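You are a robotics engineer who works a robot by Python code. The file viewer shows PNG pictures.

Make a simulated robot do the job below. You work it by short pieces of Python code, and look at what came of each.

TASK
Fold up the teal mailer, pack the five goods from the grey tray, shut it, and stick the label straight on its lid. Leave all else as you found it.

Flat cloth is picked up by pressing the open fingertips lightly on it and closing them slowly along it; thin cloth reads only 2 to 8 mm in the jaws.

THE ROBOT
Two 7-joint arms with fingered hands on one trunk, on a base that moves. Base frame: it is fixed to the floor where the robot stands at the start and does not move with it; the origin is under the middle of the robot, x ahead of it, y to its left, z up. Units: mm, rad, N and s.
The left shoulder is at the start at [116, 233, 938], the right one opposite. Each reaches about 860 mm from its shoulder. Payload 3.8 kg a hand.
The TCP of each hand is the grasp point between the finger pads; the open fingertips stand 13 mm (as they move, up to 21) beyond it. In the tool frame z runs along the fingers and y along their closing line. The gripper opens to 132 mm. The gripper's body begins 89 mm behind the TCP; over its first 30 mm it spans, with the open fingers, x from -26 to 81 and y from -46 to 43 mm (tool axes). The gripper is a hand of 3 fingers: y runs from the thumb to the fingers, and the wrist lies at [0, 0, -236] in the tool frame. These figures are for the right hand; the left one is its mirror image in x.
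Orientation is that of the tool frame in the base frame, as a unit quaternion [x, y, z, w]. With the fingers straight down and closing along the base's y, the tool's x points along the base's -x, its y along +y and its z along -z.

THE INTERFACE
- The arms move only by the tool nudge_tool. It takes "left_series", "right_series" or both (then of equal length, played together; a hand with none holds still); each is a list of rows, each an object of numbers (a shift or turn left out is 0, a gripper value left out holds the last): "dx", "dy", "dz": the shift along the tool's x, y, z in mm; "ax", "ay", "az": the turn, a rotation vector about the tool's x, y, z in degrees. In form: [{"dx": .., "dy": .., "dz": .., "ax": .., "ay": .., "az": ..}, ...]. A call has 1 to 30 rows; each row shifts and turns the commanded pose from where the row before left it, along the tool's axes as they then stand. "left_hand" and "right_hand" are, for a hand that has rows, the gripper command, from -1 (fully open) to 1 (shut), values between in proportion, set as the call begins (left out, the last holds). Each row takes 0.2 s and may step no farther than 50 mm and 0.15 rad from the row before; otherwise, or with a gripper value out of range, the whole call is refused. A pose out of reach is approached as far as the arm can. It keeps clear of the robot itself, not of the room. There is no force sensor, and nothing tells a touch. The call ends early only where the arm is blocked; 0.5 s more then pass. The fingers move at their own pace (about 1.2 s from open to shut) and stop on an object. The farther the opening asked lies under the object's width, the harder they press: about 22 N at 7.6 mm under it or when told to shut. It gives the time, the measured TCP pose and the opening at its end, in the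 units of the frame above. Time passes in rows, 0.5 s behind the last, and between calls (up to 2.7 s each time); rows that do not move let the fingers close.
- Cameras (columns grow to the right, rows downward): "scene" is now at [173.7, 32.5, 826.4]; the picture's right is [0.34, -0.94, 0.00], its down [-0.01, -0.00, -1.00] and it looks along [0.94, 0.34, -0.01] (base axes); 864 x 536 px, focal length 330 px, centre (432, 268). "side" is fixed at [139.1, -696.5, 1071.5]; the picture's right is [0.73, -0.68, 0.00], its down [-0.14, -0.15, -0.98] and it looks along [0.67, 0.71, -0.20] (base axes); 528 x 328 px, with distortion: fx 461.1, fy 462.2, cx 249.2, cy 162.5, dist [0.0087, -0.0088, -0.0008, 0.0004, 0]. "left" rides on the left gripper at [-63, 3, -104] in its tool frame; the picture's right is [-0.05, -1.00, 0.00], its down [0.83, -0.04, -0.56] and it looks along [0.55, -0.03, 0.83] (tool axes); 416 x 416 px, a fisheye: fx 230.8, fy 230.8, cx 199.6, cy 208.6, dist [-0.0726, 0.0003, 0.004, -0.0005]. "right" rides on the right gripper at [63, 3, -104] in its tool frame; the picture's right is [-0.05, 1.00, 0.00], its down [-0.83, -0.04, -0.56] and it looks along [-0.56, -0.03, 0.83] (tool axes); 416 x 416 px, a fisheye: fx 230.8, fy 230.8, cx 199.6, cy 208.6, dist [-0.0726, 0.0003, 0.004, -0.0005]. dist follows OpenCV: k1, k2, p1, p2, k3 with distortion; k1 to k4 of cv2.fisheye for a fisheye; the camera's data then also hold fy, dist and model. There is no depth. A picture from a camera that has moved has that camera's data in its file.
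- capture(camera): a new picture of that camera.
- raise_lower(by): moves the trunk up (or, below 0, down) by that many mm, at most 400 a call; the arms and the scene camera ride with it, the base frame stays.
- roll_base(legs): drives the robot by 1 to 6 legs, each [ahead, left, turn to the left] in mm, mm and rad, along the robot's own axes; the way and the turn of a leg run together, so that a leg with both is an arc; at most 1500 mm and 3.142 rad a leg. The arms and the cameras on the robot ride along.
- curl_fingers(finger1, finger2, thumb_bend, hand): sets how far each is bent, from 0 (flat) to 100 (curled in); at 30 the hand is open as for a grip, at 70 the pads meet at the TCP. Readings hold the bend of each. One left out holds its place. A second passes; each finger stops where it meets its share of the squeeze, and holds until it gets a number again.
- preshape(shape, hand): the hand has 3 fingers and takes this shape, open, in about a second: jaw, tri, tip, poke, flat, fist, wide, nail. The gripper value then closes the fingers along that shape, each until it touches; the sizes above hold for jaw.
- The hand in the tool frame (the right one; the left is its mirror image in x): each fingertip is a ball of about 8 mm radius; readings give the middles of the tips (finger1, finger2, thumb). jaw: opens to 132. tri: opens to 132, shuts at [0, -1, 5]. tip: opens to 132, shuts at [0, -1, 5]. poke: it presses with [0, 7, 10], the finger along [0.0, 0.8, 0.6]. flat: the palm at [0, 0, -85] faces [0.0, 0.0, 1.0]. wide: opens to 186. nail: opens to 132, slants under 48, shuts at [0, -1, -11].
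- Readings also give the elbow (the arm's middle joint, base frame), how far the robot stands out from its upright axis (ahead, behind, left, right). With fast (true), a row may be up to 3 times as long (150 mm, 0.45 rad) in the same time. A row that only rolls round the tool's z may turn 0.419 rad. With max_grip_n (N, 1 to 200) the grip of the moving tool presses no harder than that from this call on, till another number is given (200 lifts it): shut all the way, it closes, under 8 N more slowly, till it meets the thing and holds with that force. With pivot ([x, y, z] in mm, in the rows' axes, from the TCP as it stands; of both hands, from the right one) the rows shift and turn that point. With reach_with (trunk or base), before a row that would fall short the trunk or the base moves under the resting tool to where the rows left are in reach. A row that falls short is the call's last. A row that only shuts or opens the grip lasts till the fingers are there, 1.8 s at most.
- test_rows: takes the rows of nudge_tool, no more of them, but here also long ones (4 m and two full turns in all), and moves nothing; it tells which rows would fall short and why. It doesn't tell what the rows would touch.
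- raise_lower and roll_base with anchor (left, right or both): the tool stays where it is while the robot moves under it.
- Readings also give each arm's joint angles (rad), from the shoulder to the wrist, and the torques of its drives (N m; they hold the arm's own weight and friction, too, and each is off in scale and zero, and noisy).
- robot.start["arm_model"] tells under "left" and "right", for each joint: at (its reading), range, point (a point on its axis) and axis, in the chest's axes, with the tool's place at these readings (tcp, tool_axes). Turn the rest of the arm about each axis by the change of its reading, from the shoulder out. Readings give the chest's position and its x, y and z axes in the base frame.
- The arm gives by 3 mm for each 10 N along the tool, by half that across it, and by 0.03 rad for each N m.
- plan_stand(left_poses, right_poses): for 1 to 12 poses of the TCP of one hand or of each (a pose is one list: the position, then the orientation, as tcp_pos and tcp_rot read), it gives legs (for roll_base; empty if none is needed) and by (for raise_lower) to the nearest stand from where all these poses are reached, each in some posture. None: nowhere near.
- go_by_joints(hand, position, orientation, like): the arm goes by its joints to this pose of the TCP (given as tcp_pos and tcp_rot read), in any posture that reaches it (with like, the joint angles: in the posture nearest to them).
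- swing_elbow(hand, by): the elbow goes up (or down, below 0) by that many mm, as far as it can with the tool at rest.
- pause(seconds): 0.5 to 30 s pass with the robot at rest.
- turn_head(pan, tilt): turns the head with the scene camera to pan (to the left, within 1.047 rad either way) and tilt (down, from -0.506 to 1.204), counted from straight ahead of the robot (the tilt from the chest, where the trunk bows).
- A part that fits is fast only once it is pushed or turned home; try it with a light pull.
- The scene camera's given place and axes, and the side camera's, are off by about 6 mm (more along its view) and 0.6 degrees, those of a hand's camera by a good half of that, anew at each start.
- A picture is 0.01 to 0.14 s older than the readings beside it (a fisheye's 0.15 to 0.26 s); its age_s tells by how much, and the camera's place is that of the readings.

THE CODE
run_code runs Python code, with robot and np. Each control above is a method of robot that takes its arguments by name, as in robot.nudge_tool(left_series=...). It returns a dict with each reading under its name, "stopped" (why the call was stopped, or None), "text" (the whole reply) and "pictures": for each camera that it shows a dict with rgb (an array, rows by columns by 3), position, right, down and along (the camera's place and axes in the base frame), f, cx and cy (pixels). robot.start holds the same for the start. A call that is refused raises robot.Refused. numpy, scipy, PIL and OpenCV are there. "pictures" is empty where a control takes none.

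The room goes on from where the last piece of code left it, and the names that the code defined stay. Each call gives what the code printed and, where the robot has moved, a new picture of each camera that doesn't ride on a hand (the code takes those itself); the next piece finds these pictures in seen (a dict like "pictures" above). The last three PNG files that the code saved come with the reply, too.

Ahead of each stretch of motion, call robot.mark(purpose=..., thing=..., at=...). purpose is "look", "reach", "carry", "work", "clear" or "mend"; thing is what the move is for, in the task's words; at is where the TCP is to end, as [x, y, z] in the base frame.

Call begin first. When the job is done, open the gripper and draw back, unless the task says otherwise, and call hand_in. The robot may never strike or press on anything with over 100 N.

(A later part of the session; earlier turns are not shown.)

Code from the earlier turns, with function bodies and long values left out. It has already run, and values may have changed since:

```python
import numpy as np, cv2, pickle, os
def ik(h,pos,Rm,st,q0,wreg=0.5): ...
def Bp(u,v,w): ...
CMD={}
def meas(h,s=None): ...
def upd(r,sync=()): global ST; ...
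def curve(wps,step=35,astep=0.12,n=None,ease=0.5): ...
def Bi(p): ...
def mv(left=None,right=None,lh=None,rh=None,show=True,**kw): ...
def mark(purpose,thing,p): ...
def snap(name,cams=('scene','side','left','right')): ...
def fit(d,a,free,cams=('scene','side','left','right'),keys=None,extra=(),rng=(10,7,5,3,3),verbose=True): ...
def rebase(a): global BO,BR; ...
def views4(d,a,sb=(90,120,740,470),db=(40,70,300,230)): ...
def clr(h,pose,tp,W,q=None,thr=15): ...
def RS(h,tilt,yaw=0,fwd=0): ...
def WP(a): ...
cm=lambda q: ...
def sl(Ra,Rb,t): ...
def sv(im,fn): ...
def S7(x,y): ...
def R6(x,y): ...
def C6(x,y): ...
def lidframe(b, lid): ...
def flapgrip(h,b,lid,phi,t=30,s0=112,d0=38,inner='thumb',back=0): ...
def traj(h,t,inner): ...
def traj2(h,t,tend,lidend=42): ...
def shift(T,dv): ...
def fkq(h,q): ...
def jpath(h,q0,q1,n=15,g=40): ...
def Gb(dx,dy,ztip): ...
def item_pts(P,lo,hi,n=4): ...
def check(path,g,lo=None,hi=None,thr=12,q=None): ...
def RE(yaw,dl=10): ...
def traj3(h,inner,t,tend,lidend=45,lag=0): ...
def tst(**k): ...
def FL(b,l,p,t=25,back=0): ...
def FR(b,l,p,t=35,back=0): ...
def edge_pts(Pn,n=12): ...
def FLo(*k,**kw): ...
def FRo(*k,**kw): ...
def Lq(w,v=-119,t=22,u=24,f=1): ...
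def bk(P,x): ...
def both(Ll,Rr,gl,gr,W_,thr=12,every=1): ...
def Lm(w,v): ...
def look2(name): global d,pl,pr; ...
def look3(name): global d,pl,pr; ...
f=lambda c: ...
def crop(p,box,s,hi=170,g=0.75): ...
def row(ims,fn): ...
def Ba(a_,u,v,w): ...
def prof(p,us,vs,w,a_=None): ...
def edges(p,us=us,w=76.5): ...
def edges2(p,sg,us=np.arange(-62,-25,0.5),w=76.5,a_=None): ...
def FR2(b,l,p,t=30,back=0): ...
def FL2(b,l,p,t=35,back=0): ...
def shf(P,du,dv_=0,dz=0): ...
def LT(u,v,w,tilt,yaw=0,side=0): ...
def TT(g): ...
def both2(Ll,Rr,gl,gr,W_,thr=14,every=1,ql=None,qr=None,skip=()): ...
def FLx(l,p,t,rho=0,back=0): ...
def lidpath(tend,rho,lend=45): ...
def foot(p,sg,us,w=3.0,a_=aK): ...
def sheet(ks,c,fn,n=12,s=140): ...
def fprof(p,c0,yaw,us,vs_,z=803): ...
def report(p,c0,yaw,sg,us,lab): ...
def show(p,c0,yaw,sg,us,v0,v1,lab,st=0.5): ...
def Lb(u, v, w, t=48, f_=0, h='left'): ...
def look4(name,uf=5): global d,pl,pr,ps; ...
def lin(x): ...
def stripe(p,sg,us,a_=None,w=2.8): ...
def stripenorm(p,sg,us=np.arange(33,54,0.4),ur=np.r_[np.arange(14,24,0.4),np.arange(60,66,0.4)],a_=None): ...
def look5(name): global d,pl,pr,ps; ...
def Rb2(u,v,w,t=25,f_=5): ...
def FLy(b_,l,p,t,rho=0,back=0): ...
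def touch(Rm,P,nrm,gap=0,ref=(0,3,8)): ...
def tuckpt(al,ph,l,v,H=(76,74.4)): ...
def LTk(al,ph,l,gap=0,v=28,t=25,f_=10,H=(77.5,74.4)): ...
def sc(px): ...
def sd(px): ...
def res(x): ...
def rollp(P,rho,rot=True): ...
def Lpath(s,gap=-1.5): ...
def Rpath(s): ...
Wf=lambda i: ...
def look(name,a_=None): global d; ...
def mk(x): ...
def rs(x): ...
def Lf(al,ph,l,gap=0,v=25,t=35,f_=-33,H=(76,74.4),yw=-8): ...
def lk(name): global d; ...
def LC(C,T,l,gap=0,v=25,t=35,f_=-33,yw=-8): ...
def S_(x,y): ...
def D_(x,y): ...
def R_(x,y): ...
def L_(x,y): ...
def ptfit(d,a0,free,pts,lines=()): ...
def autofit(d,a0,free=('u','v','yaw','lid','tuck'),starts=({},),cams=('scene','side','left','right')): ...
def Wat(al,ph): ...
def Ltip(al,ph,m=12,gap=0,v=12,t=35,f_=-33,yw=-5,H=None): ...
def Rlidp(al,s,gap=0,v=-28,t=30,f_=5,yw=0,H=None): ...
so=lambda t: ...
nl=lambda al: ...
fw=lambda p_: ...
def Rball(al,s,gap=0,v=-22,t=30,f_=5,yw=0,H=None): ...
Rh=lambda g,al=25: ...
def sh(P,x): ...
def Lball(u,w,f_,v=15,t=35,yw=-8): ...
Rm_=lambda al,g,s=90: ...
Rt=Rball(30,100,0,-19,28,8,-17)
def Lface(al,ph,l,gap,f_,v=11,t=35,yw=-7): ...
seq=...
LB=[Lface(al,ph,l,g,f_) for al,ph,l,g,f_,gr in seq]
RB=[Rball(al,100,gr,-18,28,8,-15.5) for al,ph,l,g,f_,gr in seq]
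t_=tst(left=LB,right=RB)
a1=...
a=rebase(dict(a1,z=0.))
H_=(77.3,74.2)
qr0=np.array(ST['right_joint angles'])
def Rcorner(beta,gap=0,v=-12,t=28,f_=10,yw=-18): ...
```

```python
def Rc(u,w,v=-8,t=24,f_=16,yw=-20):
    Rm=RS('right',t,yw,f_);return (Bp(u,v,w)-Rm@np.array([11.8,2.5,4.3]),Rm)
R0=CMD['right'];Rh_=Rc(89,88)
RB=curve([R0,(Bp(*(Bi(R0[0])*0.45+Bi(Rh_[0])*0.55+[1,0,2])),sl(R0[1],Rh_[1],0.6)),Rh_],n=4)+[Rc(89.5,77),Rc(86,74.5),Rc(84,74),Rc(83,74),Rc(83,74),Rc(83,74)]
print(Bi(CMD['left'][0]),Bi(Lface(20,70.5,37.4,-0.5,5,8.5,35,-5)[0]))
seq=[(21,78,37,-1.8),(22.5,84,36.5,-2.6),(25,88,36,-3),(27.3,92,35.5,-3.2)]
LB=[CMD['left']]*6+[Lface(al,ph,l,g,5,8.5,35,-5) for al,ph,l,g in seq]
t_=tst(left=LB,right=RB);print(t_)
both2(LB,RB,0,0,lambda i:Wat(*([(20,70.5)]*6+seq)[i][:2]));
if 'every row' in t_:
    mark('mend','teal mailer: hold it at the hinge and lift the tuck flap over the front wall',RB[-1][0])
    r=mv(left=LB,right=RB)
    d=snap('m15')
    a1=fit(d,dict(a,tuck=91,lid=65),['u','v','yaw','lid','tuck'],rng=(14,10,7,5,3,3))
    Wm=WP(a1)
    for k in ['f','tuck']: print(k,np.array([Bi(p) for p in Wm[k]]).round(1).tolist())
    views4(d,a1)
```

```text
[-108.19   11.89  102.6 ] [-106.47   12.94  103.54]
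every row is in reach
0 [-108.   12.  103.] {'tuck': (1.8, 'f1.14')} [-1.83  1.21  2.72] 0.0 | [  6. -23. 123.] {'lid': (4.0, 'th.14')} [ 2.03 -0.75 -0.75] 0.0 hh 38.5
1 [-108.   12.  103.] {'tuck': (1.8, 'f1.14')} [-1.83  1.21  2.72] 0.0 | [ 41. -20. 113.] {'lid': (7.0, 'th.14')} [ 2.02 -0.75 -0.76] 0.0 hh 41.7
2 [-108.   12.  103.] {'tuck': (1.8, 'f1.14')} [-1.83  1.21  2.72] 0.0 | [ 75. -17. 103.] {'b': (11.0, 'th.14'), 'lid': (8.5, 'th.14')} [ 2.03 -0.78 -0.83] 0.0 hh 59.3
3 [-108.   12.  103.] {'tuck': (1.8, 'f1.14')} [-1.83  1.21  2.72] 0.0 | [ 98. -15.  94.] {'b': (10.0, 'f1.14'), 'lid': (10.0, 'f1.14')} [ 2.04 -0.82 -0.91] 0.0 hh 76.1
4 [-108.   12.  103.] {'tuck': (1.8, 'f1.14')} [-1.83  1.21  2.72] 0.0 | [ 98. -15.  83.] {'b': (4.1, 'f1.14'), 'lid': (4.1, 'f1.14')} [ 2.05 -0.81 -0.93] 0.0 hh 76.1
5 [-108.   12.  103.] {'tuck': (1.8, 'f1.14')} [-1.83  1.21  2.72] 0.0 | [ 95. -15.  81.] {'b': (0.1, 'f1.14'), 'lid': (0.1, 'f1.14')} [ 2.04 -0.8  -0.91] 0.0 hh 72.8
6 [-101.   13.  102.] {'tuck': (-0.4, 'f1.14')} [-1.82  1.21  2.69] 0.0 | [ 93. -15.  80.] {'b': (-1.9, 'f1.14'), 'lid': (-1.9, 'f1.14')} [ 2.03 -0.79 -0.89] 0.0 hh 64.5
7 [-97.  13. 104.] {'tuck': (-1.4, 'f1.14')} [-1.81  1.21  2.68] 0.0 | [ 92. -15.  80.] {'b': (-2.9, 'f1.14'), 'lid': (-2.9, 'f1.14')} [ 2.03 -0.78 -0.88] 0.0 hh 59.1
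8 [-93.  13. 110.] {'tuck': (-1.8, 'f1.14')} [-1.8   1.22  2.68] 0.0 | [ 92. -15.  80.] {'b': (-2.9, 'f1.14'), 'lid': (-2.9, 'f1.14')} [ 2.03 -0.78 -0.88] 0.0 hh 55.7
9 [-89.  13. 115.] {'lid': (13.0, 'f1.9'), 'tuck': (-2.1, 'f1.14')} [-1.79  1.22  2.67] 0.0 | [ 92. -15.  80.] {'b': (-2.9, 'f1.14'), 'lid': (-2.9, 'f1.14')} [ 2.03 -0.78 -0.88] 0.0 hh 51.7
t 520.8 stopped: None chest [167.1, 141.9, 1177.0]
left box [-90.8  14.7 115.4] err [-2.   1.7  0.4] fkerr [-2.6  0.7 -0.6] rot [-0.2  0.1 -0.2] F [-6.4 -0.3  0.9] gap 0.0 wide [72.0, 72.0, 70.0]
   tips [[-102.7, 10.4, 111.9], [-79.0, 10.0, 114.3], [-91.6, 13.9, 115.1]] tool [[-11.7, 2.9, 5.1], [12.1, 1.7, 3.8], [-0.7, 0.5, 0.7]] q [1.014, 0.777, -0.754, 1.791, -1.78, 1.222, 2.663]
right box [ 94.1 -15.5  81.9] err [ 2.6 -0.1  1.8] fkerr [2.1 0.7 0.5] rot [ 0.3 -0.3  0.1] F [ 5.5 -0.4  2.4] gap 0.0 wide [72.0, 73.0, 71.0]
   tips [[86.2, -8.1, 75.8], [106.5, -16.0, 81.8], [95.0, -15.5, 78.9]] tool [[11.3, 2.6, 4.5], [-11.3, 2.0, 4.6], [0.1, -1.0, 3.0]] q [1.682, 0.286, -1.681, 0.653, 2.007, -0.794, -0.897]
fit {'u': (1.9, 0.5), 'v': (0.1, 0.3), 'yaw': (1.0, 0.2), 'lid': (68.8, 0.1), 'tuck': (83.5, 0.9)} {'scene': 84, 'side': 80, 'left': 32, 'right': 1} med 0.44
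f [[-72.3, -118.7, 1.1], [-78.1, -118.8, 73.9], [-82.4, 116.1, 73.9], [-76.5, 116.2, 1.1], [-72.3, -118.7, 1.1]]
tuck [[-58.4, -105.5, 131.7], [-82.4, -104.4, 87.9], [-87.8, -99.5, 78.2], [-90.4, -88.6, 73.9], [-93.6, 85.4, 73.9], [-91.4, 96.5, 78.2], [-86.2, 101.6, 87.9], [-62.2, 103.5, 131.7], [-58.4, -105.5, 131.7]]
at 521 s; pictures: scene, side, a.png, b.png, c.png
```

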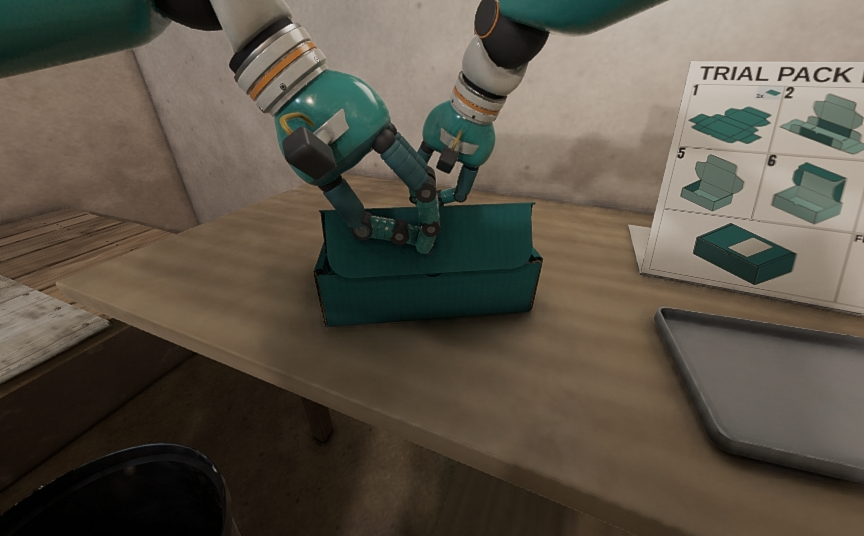

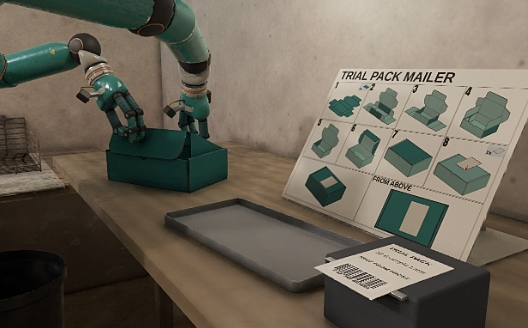

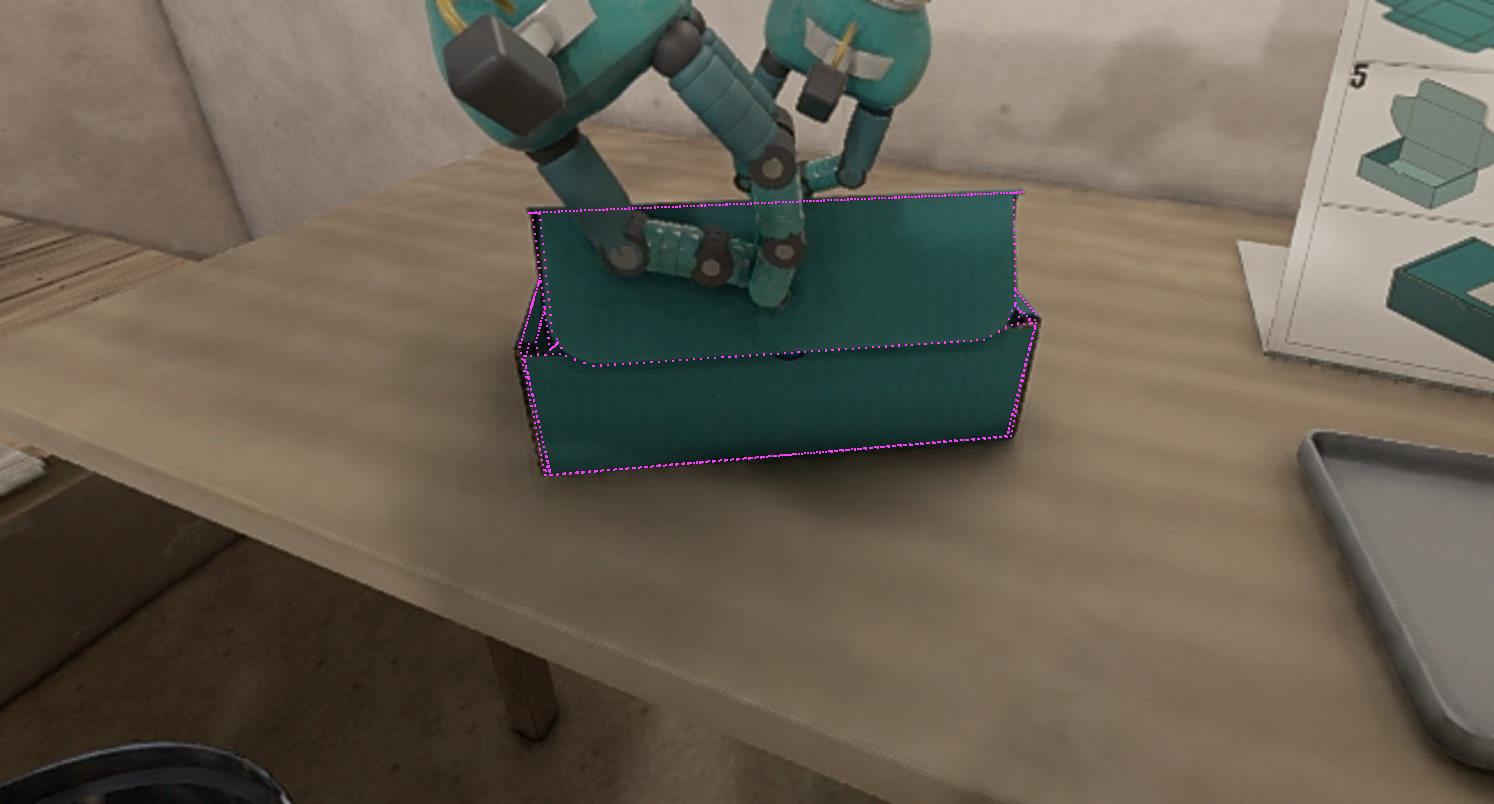

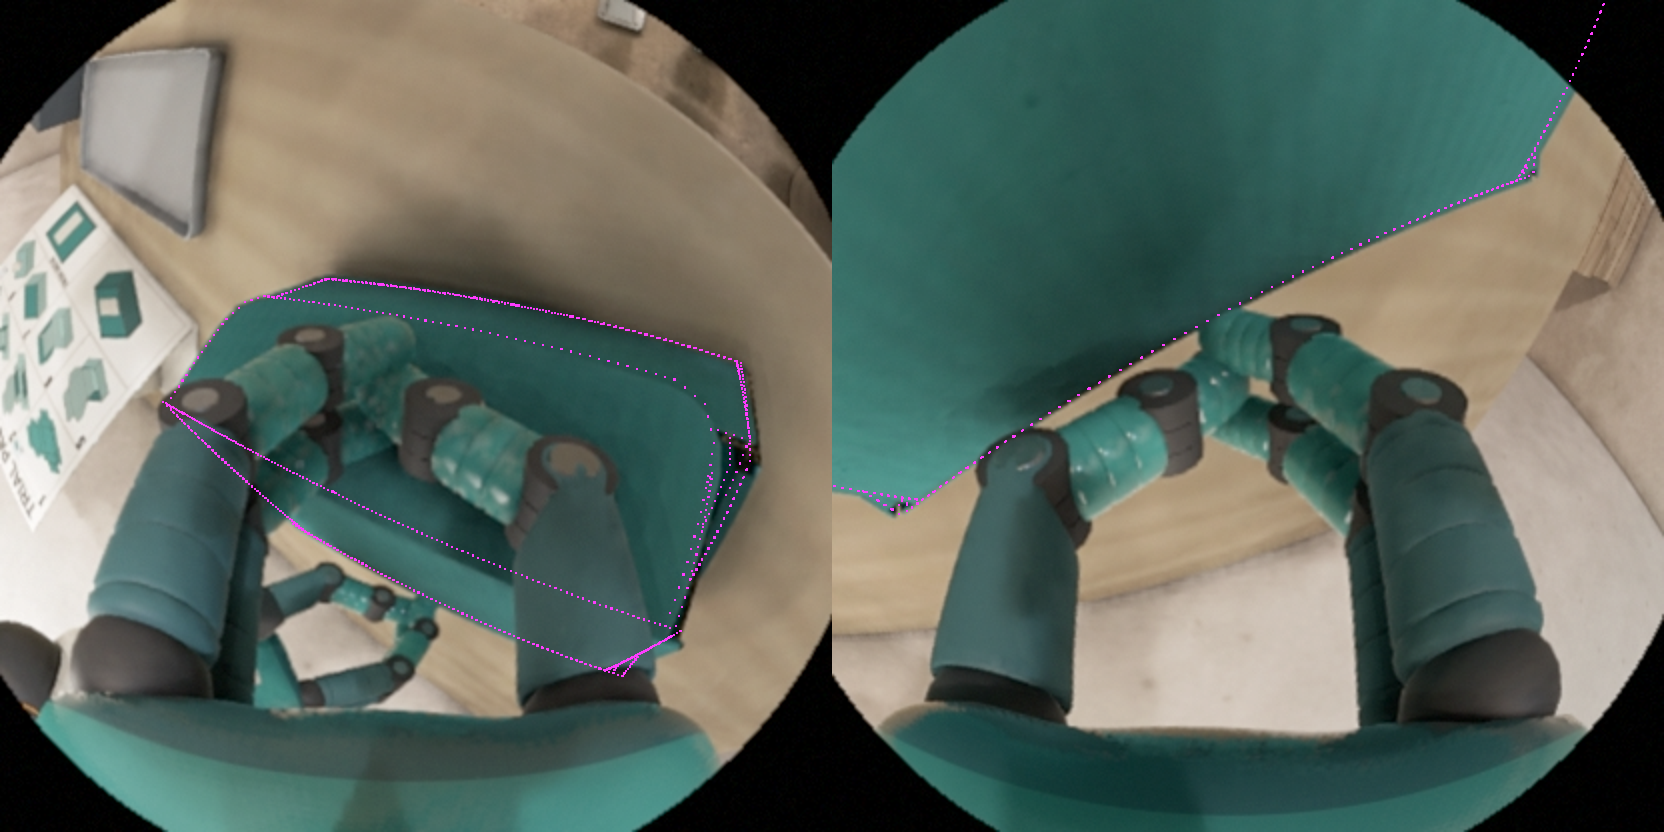

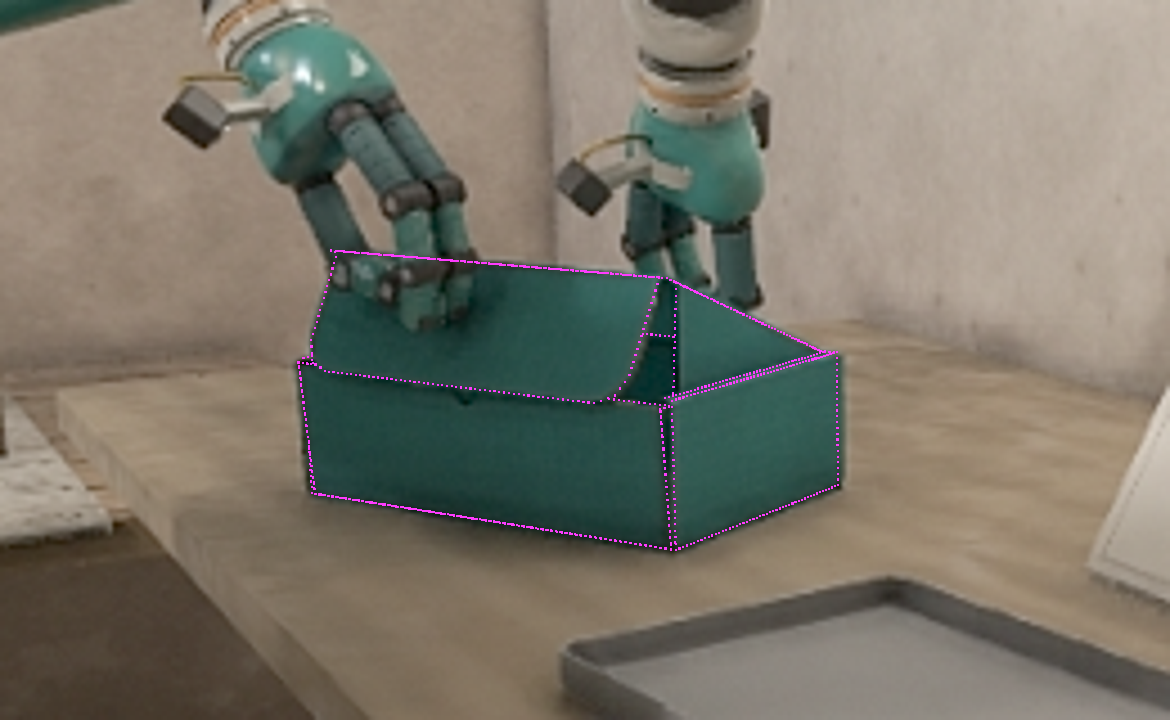

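```python
H_=(79.2,74.2)
ref=Lface(22.2,83.5,24.6,0,5,8.5,35,-5);off=Bi(CMD['left'][0])-Bi(ref[0]);print(off)
seq=[(22.4,88,1.0),(24,90.5,1.5),(26,91,1.6),(27.8,92.5,1.8),(28,97,2.4)]
LB=[sh(Lface(al,ph,24.6,-g,5,8.5,35,-5),off) for al,ph,g in seq]
print([Bi(L[0]).round(1) for L in LB])
t_=tst(left=LB);print(t_)
if 'every row' in t_:
    mark('work','teal mailer: tuck flap behind the front wall',LB[-1][0])
    r=mv(left=LB)
    d=snap('m16')
    a1=fit(d,dict(a1,tuck=96,lid=64),['u','v','yaw','lid','tuck'],rng=(14,10,7,5,3,3))
    Wm=WP(a1)
    for k in ['f','tuck']: print(k,np.array([Bi(p) for p in Wm[k]]).round(1).tolist())
    views4(d,a1)
```

```text
[ 3.02 -0.   -0.15]
[array([-86.4,  12.9, 113.7]), array([-83.9,  12.9, 117.1]), array([-82.1,  12.9, 122.2]), array([-79.9,  12.9, 126.5]), array([-77.6,  12.9, 125.5])]
every row is in reach
t 524.8 stopped: None chest [167.1, 141.9, 1177.0]
left box [-79.6  13.9 125.5] err [-2.   0.9 -0. ] fkerr [-3.7  0.8  0.2] rot [-0.2  0.1 -0.3] F [-6.6  0.3  2. ] gap 0.0 wide [73.0, 72.0, 71.0]
   tips [[-91.5, 11.0, 122.5], [-67.7, 9.2, 124.4], [-79.4, 13.1, 124.7]] tool [[-11.8, 2.1, 3.9], [12.1, 1.7, 3.8], [0.2, 0.2, 1.1]] q [1.042, 0.775, -0.742, 1.758, -1.754, 1.241, 2.644]
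right box [ 94.1 -15.5  82. ] err [ 2.6 -0.1  1.9] fkerr [1.9 1.1 0.4] rot [ 0.2 -0.4 -0.1] F [ 5.3 -0.4  2. ] gap 0.0 wide [72.0, 73.0, 71.0]
   tips [[86.2, -8.1, 75.9], [106.5, -16.1, 81.9], [95.0, -15.5, 79.0]] tool [[11.3, 2.6, 4.5], [-11.3, 2.0, 4.6], [0.1, -1.0, 3.0]] q [1.682, 0.286, -1.681, 0.654, 2.007, -0.794, -0.895]
fit {'u': (2.3, 0.2), 'v': (-0.6, 0.2), 'yaw': (0.7, 0.1), 'lid': (66.9, 0.2), 'tuck': (94.3, 0.4)} {'scene': 110, 'side': 100, 'left': 90, 'right': 1} med 0.6
f [[-72.6, -119.0, 1.1], [-78.4, -119.1, 73.9], [-81.2, 115.9, 73.9], [-75.3, 116.0, 1.1], [-72.6, -119.0, 1.1]]
tuck [[-56.6, -105.8, 136.3], [-73.6, -104.5, 89.3], [-77.4, -99.5, 79.0], [-79.3, -88.6, 74.3], [-81.3, 85.4, 74.3], [-79.8, 96.4, 79.0], [-76.1, 101.5, 89.3], [-59.1, 103.2, 136.3], [-56.6, -105.8, 136.3]]
at 525 s; pictures: scene, side, a.png, b.png, c.png
```

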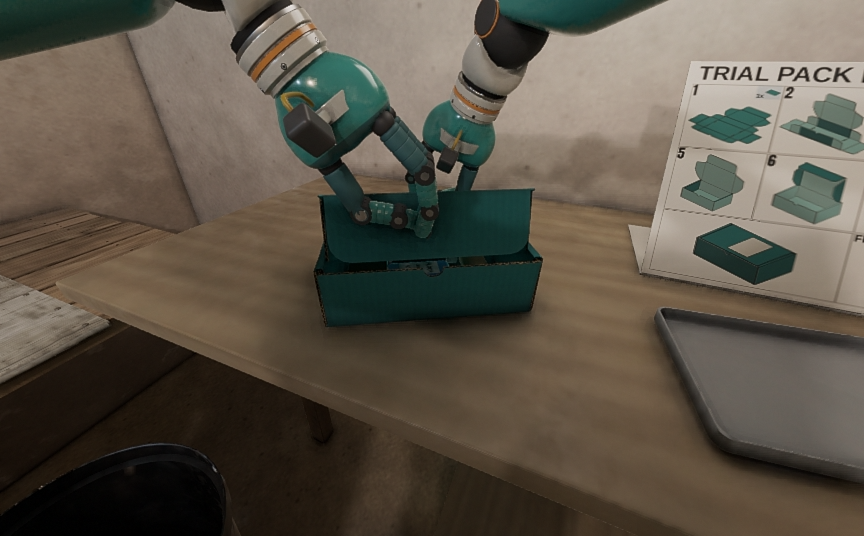

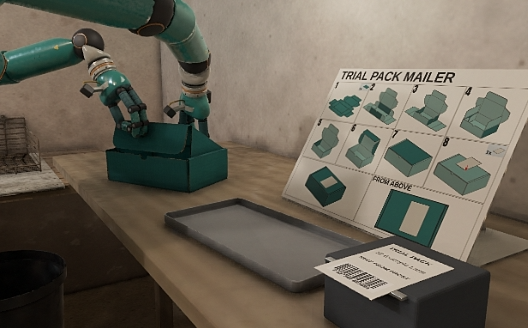

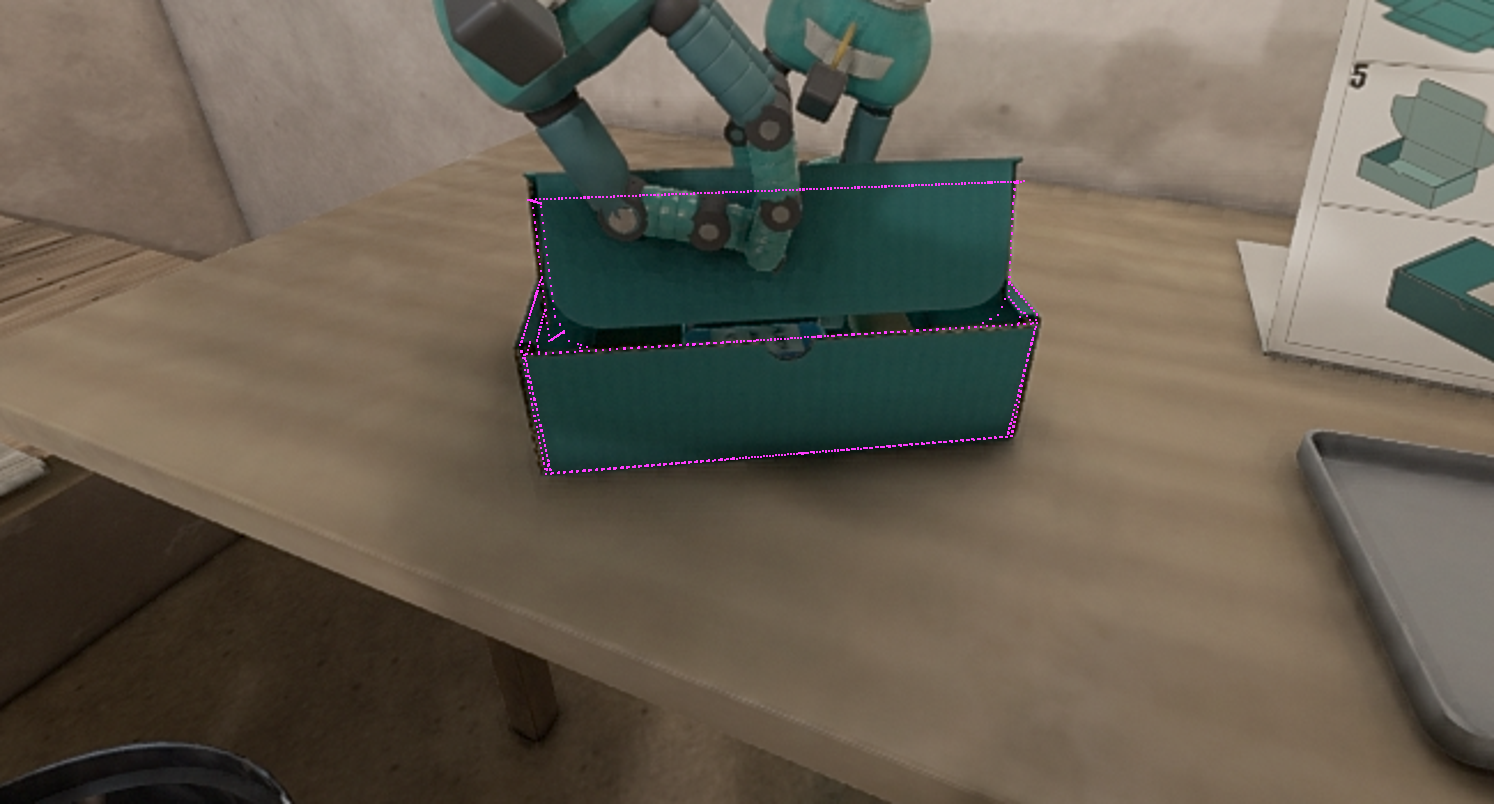

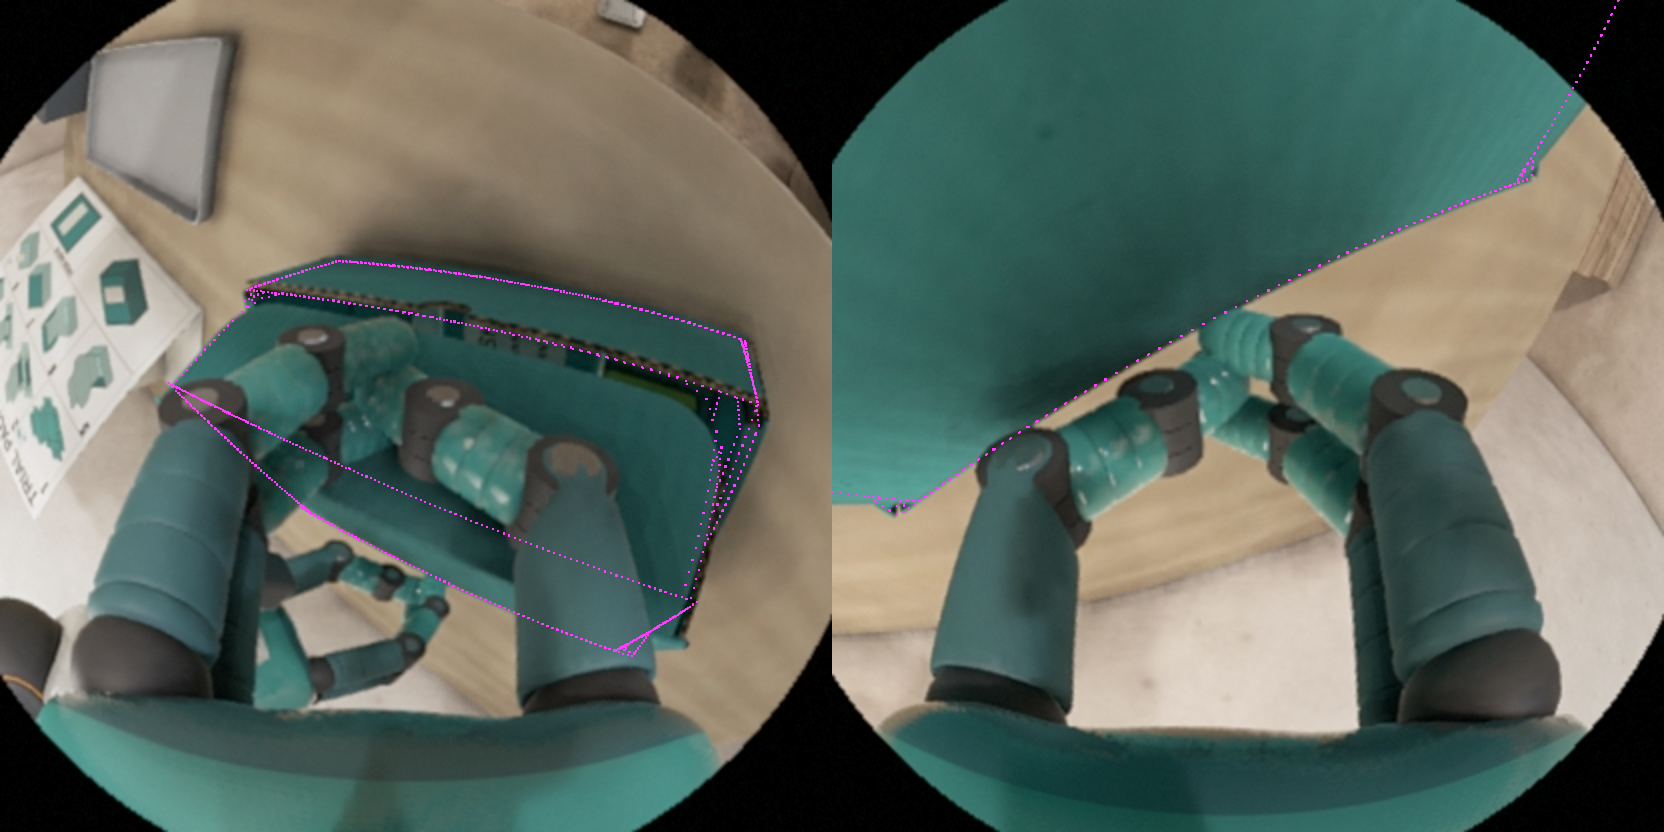

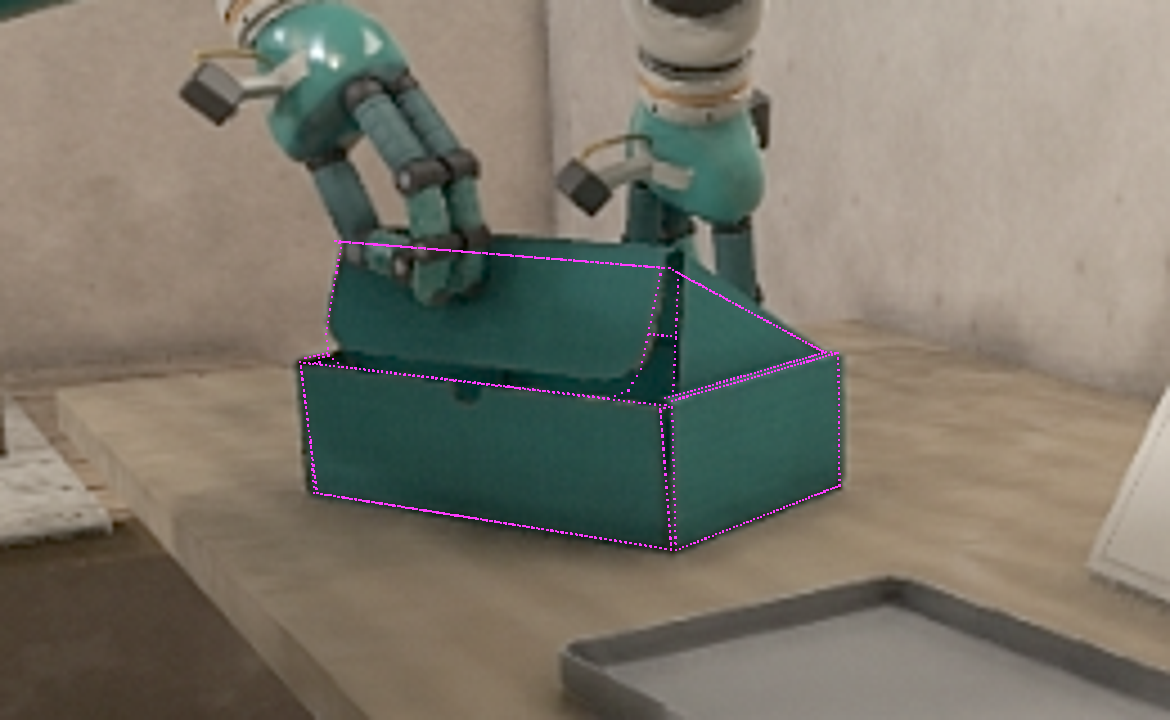

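```python
a1=fit(d,dict(a1,tuck=99,lid=62),['u','v','yaw','lid','tuck','f'],rng=(5,3,3))
Wm=WP(a1)
for k in ['f','tuck']: print(k,np.array([Bi(p) for p in Wm[k]]).round(1).tolist())
a3=fit(d,dict(a1),['u','yaw','lid','tuck'],cams=('left',),rng=(4,3,3))
Wm=WP(a3)
for k in ['f','tuck']: print(k,np.array([Bi(p) for p in Wm[k]]).round(1).tolist())
views4(d,a1)
```

```text
fit {'u': (1.1, 0.5), 'v': (-0.8, 0.2), 'yaw': (0.6, 0.1), 'lid': (63.4, 0.1), 'tuck': (97.4, 0.6), 'f': (86.4, 0.4)} {'scene': 125, 'side': 112, 'left': 93, 'right': 1} med 0.5
f [[-74.1, -119.0, 1.1], [-78.7, -119.1, 74.0], [-81.0, 115.9, 74.0], [-76.3, 116.0, 1.1], [-74.1, -119.0, 1.1]]
tuck [[-54.1, -105.8, 144.5], [-71.4, -104.5, 97.6], [-75.2, -99.5, 87.3], [-77.1, -88.5, 82.6], [-78.7, 85.5, 82.6], [-77.1, 96.5, 87.3], [-73.4, 101.5, 97.6], [-56.1, 103.2, 144.5], [-54.1, -105.8, 144.5]]
fit {'u': (0.8, 0.2), 'yaw': (0.3, 0.1), 'lid': (63.9, 0.4), 'tuck': (98.3, 0.7)} {'left': 97} med 0.46
f [[-74.9, -118.7, 1.1], [-79.5, -118.7, 74.0], [-80.7, 116.3, 74.0], [-76.1, 116.3, 1.1], [-74.9, -118.7, 1.1]]
tuck [[-55.5, -105.6, 143.4], [-71.6, -104.1, 96.1], [-75.1, -99.2, 85.6], [-76.8, -88.2, 80.9], [-77.7, 85.8, 80.9], [-76.1, 96.8, 85.6], [-72.6, 101.9, 96.1], [-56.5, 103.4, 143.4], [-55.5, -105.6, 143.4]]
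at 525 s; pictures: a.png, b.png, c.png
```

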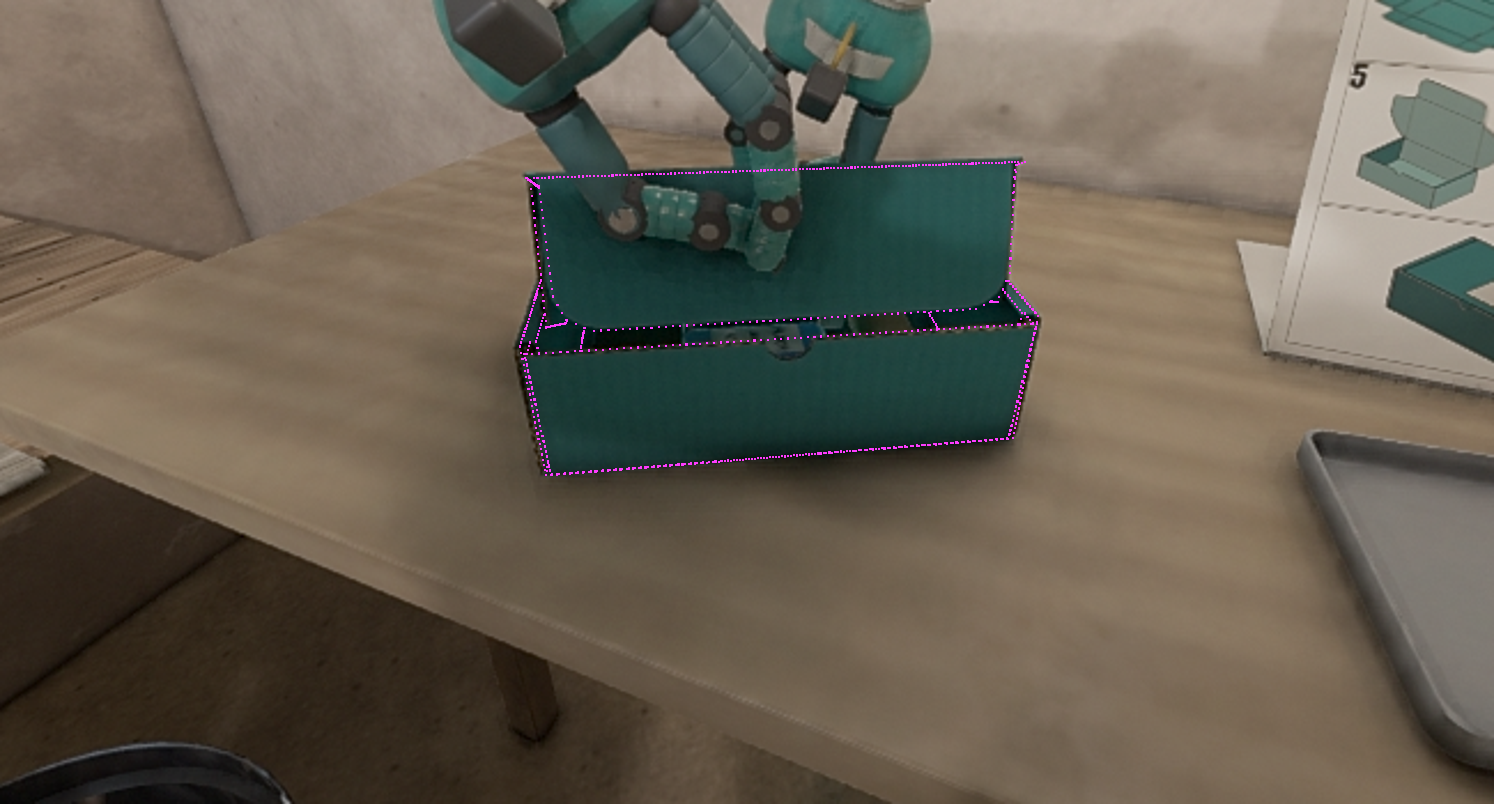

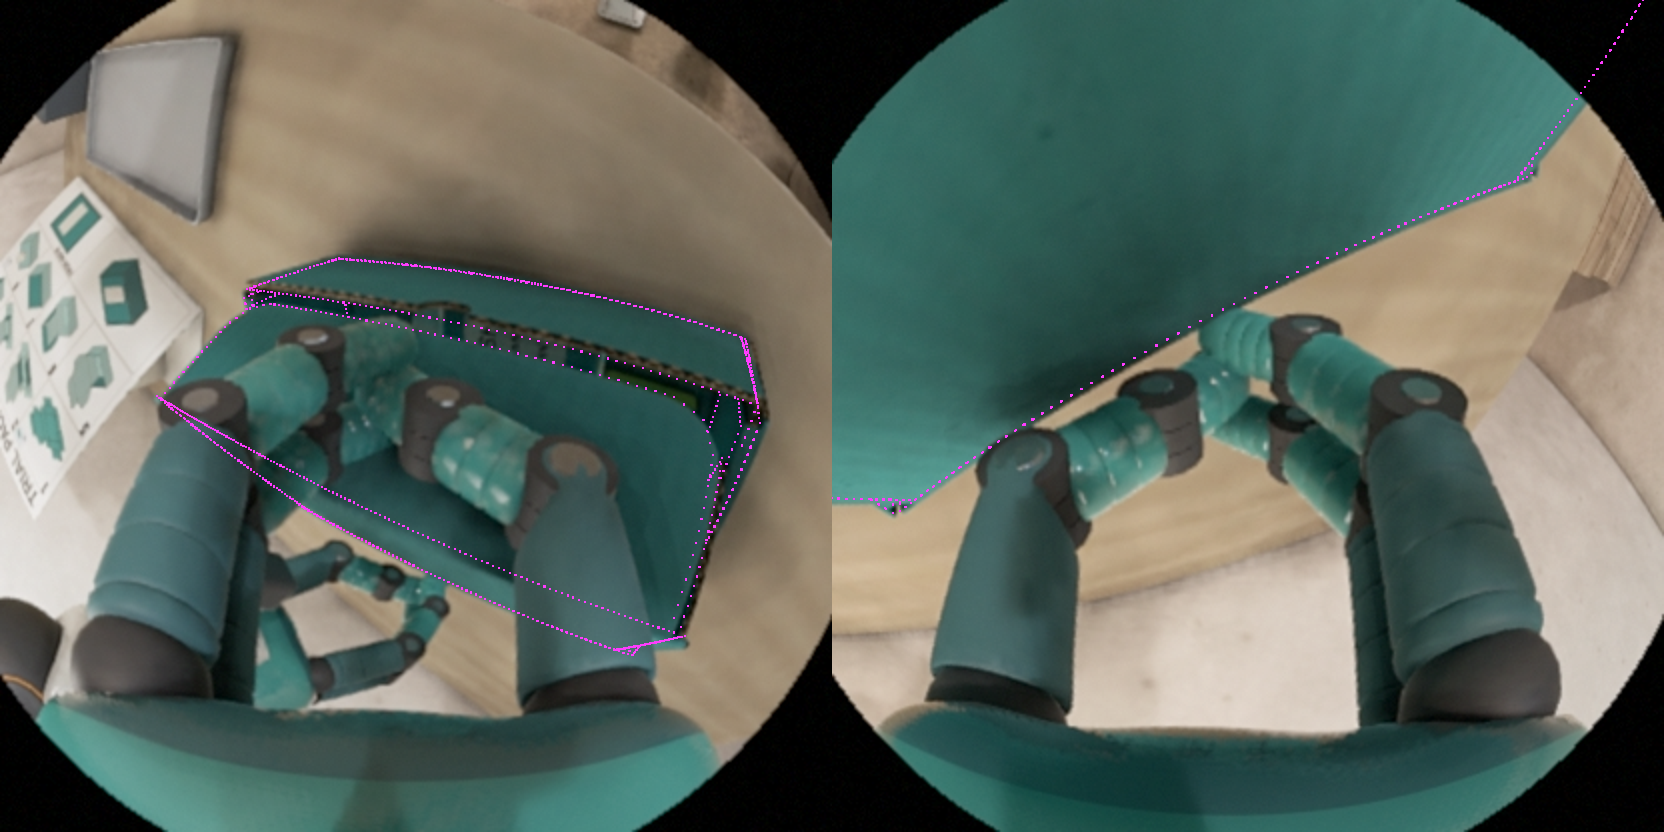

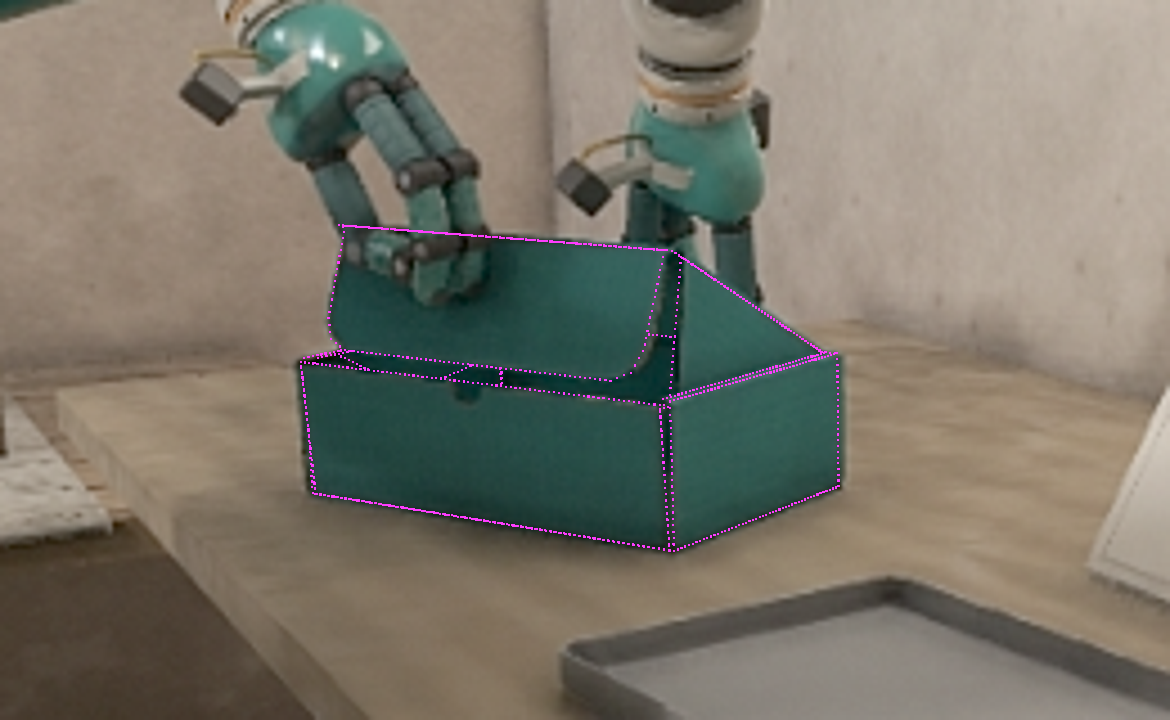

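```python
H_=(78.4,74.2)
ref=Lface(27.6,97.4,23.3,0,5,8.5,35,-5);off=Bi(CMD['left'][0])-Bi(ref[0]);print(off)
seq=[(27.5,102,0.3),(25.5,102,0.4),(23,101.5,0.4),(20.5,100.5,0.3),(18,99.5,0.2)]
LB=[sh(Lface(al,ph,23.3+0.6*min(i,2),-g,5+i,8.5,35,-5),off) for i,(al,ph,g) in enumerate(seq)]
print([Bi(L[0]).round(1) for L in LB])
ql=np.array(ST['left_joint angles'])
print(f(clr('left',sh(LB[-1],[-2.5,0,0]),TT(0),WP(dict(a1,lid=73,tuck=99.5)),ql,20)))
t_=tst(left=LB);print(t_)
if 'every row' in t_:
    mark('work','teal mailer: tuck flap behind the front wall',LB[-1][0])
    r=mv(left=LB)
    d=snap('m17')
    a1=fit(d,dict(a1,tuck=99,lid=72),['u','v','yaw','lid','tuck'],rng=(7,5,3,3))
    Wm=WP(a1)
    for k in ['f','tuck']: print(k,np.array([Bi(p) for p in Wm[k]]).round(1).tolist())
    views4(d,a1)
```

```text
[ 5.83 -0.   -1.06]
[array([-75.8,  12.9, 123.9]), array([-77.5,  12.9, 117.9]), array([-79.6,  12.9, 110.6]), array([-81.6,  12.9, 104. ]), array([-83.3,  12.9,  97.2])]
{'f': (5.6, 'th.14'), 'lid': (2.6, 'f1.9'), 'tuck': (-3.0, 'f1.14')}
every row is in reach
t 528.7 stopped: None chest [167.3, 142.0, 1177.0]
left box [-85.9  13.   98.4] err [-2.6  0.1  1.2] fkerr [-2.5  0.5  0.9] rot [-0.4  0.2 -0.1] F [-4.7 -0.4  2. ] gap 0.0 wide [73.0, 72.0, 71.0]
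   tips [[-97.6, 10.1, 94.7], [-74.0, 8.4, 98.2], [-85.7, 12.2, 97.7]] tool [[-11.8, 2.1, 3.9], [12.1, 1.7, 3.8], [0.2, 0.2, 1.1]] q [0.976, 0.777, -0.771, 1.81, -1.866, 1.162, 2.648]
right box [ 94.1 -15.5  81.9] err [ 2.6 -0.1  1.8] fkerr [ 2.5 -0.3  0.6] rot [ 0.1 -0.4 -0.1] F [ 5.4 -0.3  1.7] gap 0.0 wide [72.0, 73.0, 71.0]
   tips [[86.2, -8.1, 75.8], [106.5, -16.1, 81.8], [95.0, -15.5, 78.9]] tool [[11.3, 2.6, 4.5], [-11.3, 2.0, 4.6], [0.1, -1.0, 3.0]] q [1.682, 0.288, -1.681, 0.654, 2.007, -0.794, -0.895]
fit {'u': (0.6, 0.2), 'v': (-0.3, 0.2), 'yaw': (1.8, 0.2), 'lid': (72.1, 0.7), 'tuck': (100.9, 1.1)} {'scene': 79, 'side': 77, 'left': 56, 'right': 1} med 0.57
f [[-72.0, -120.1, 1.1], [-76.6, -120.3, 74.0], [-83.9, 114.6, 74.0], [-79.3, 114.7, 1.1], [-72.0, -120.1, 1.1]]
tuck [[-61.4, -106.8, 123.5], [-68.4, -105.5, 74.0], [-70.1, -100.6, 63.1], [-71.1, -89.6, 58.1], [-76.5, 84.3, 58.1], [-76.1, 95.3, 63.1], [-74.7, 100.4, 74.0], [-67.8, 102.1, 123.5], [-61.4, -106.8, 123.5]]
at 529 s; pictures: scene, side, a.png, b.png, c.png
```

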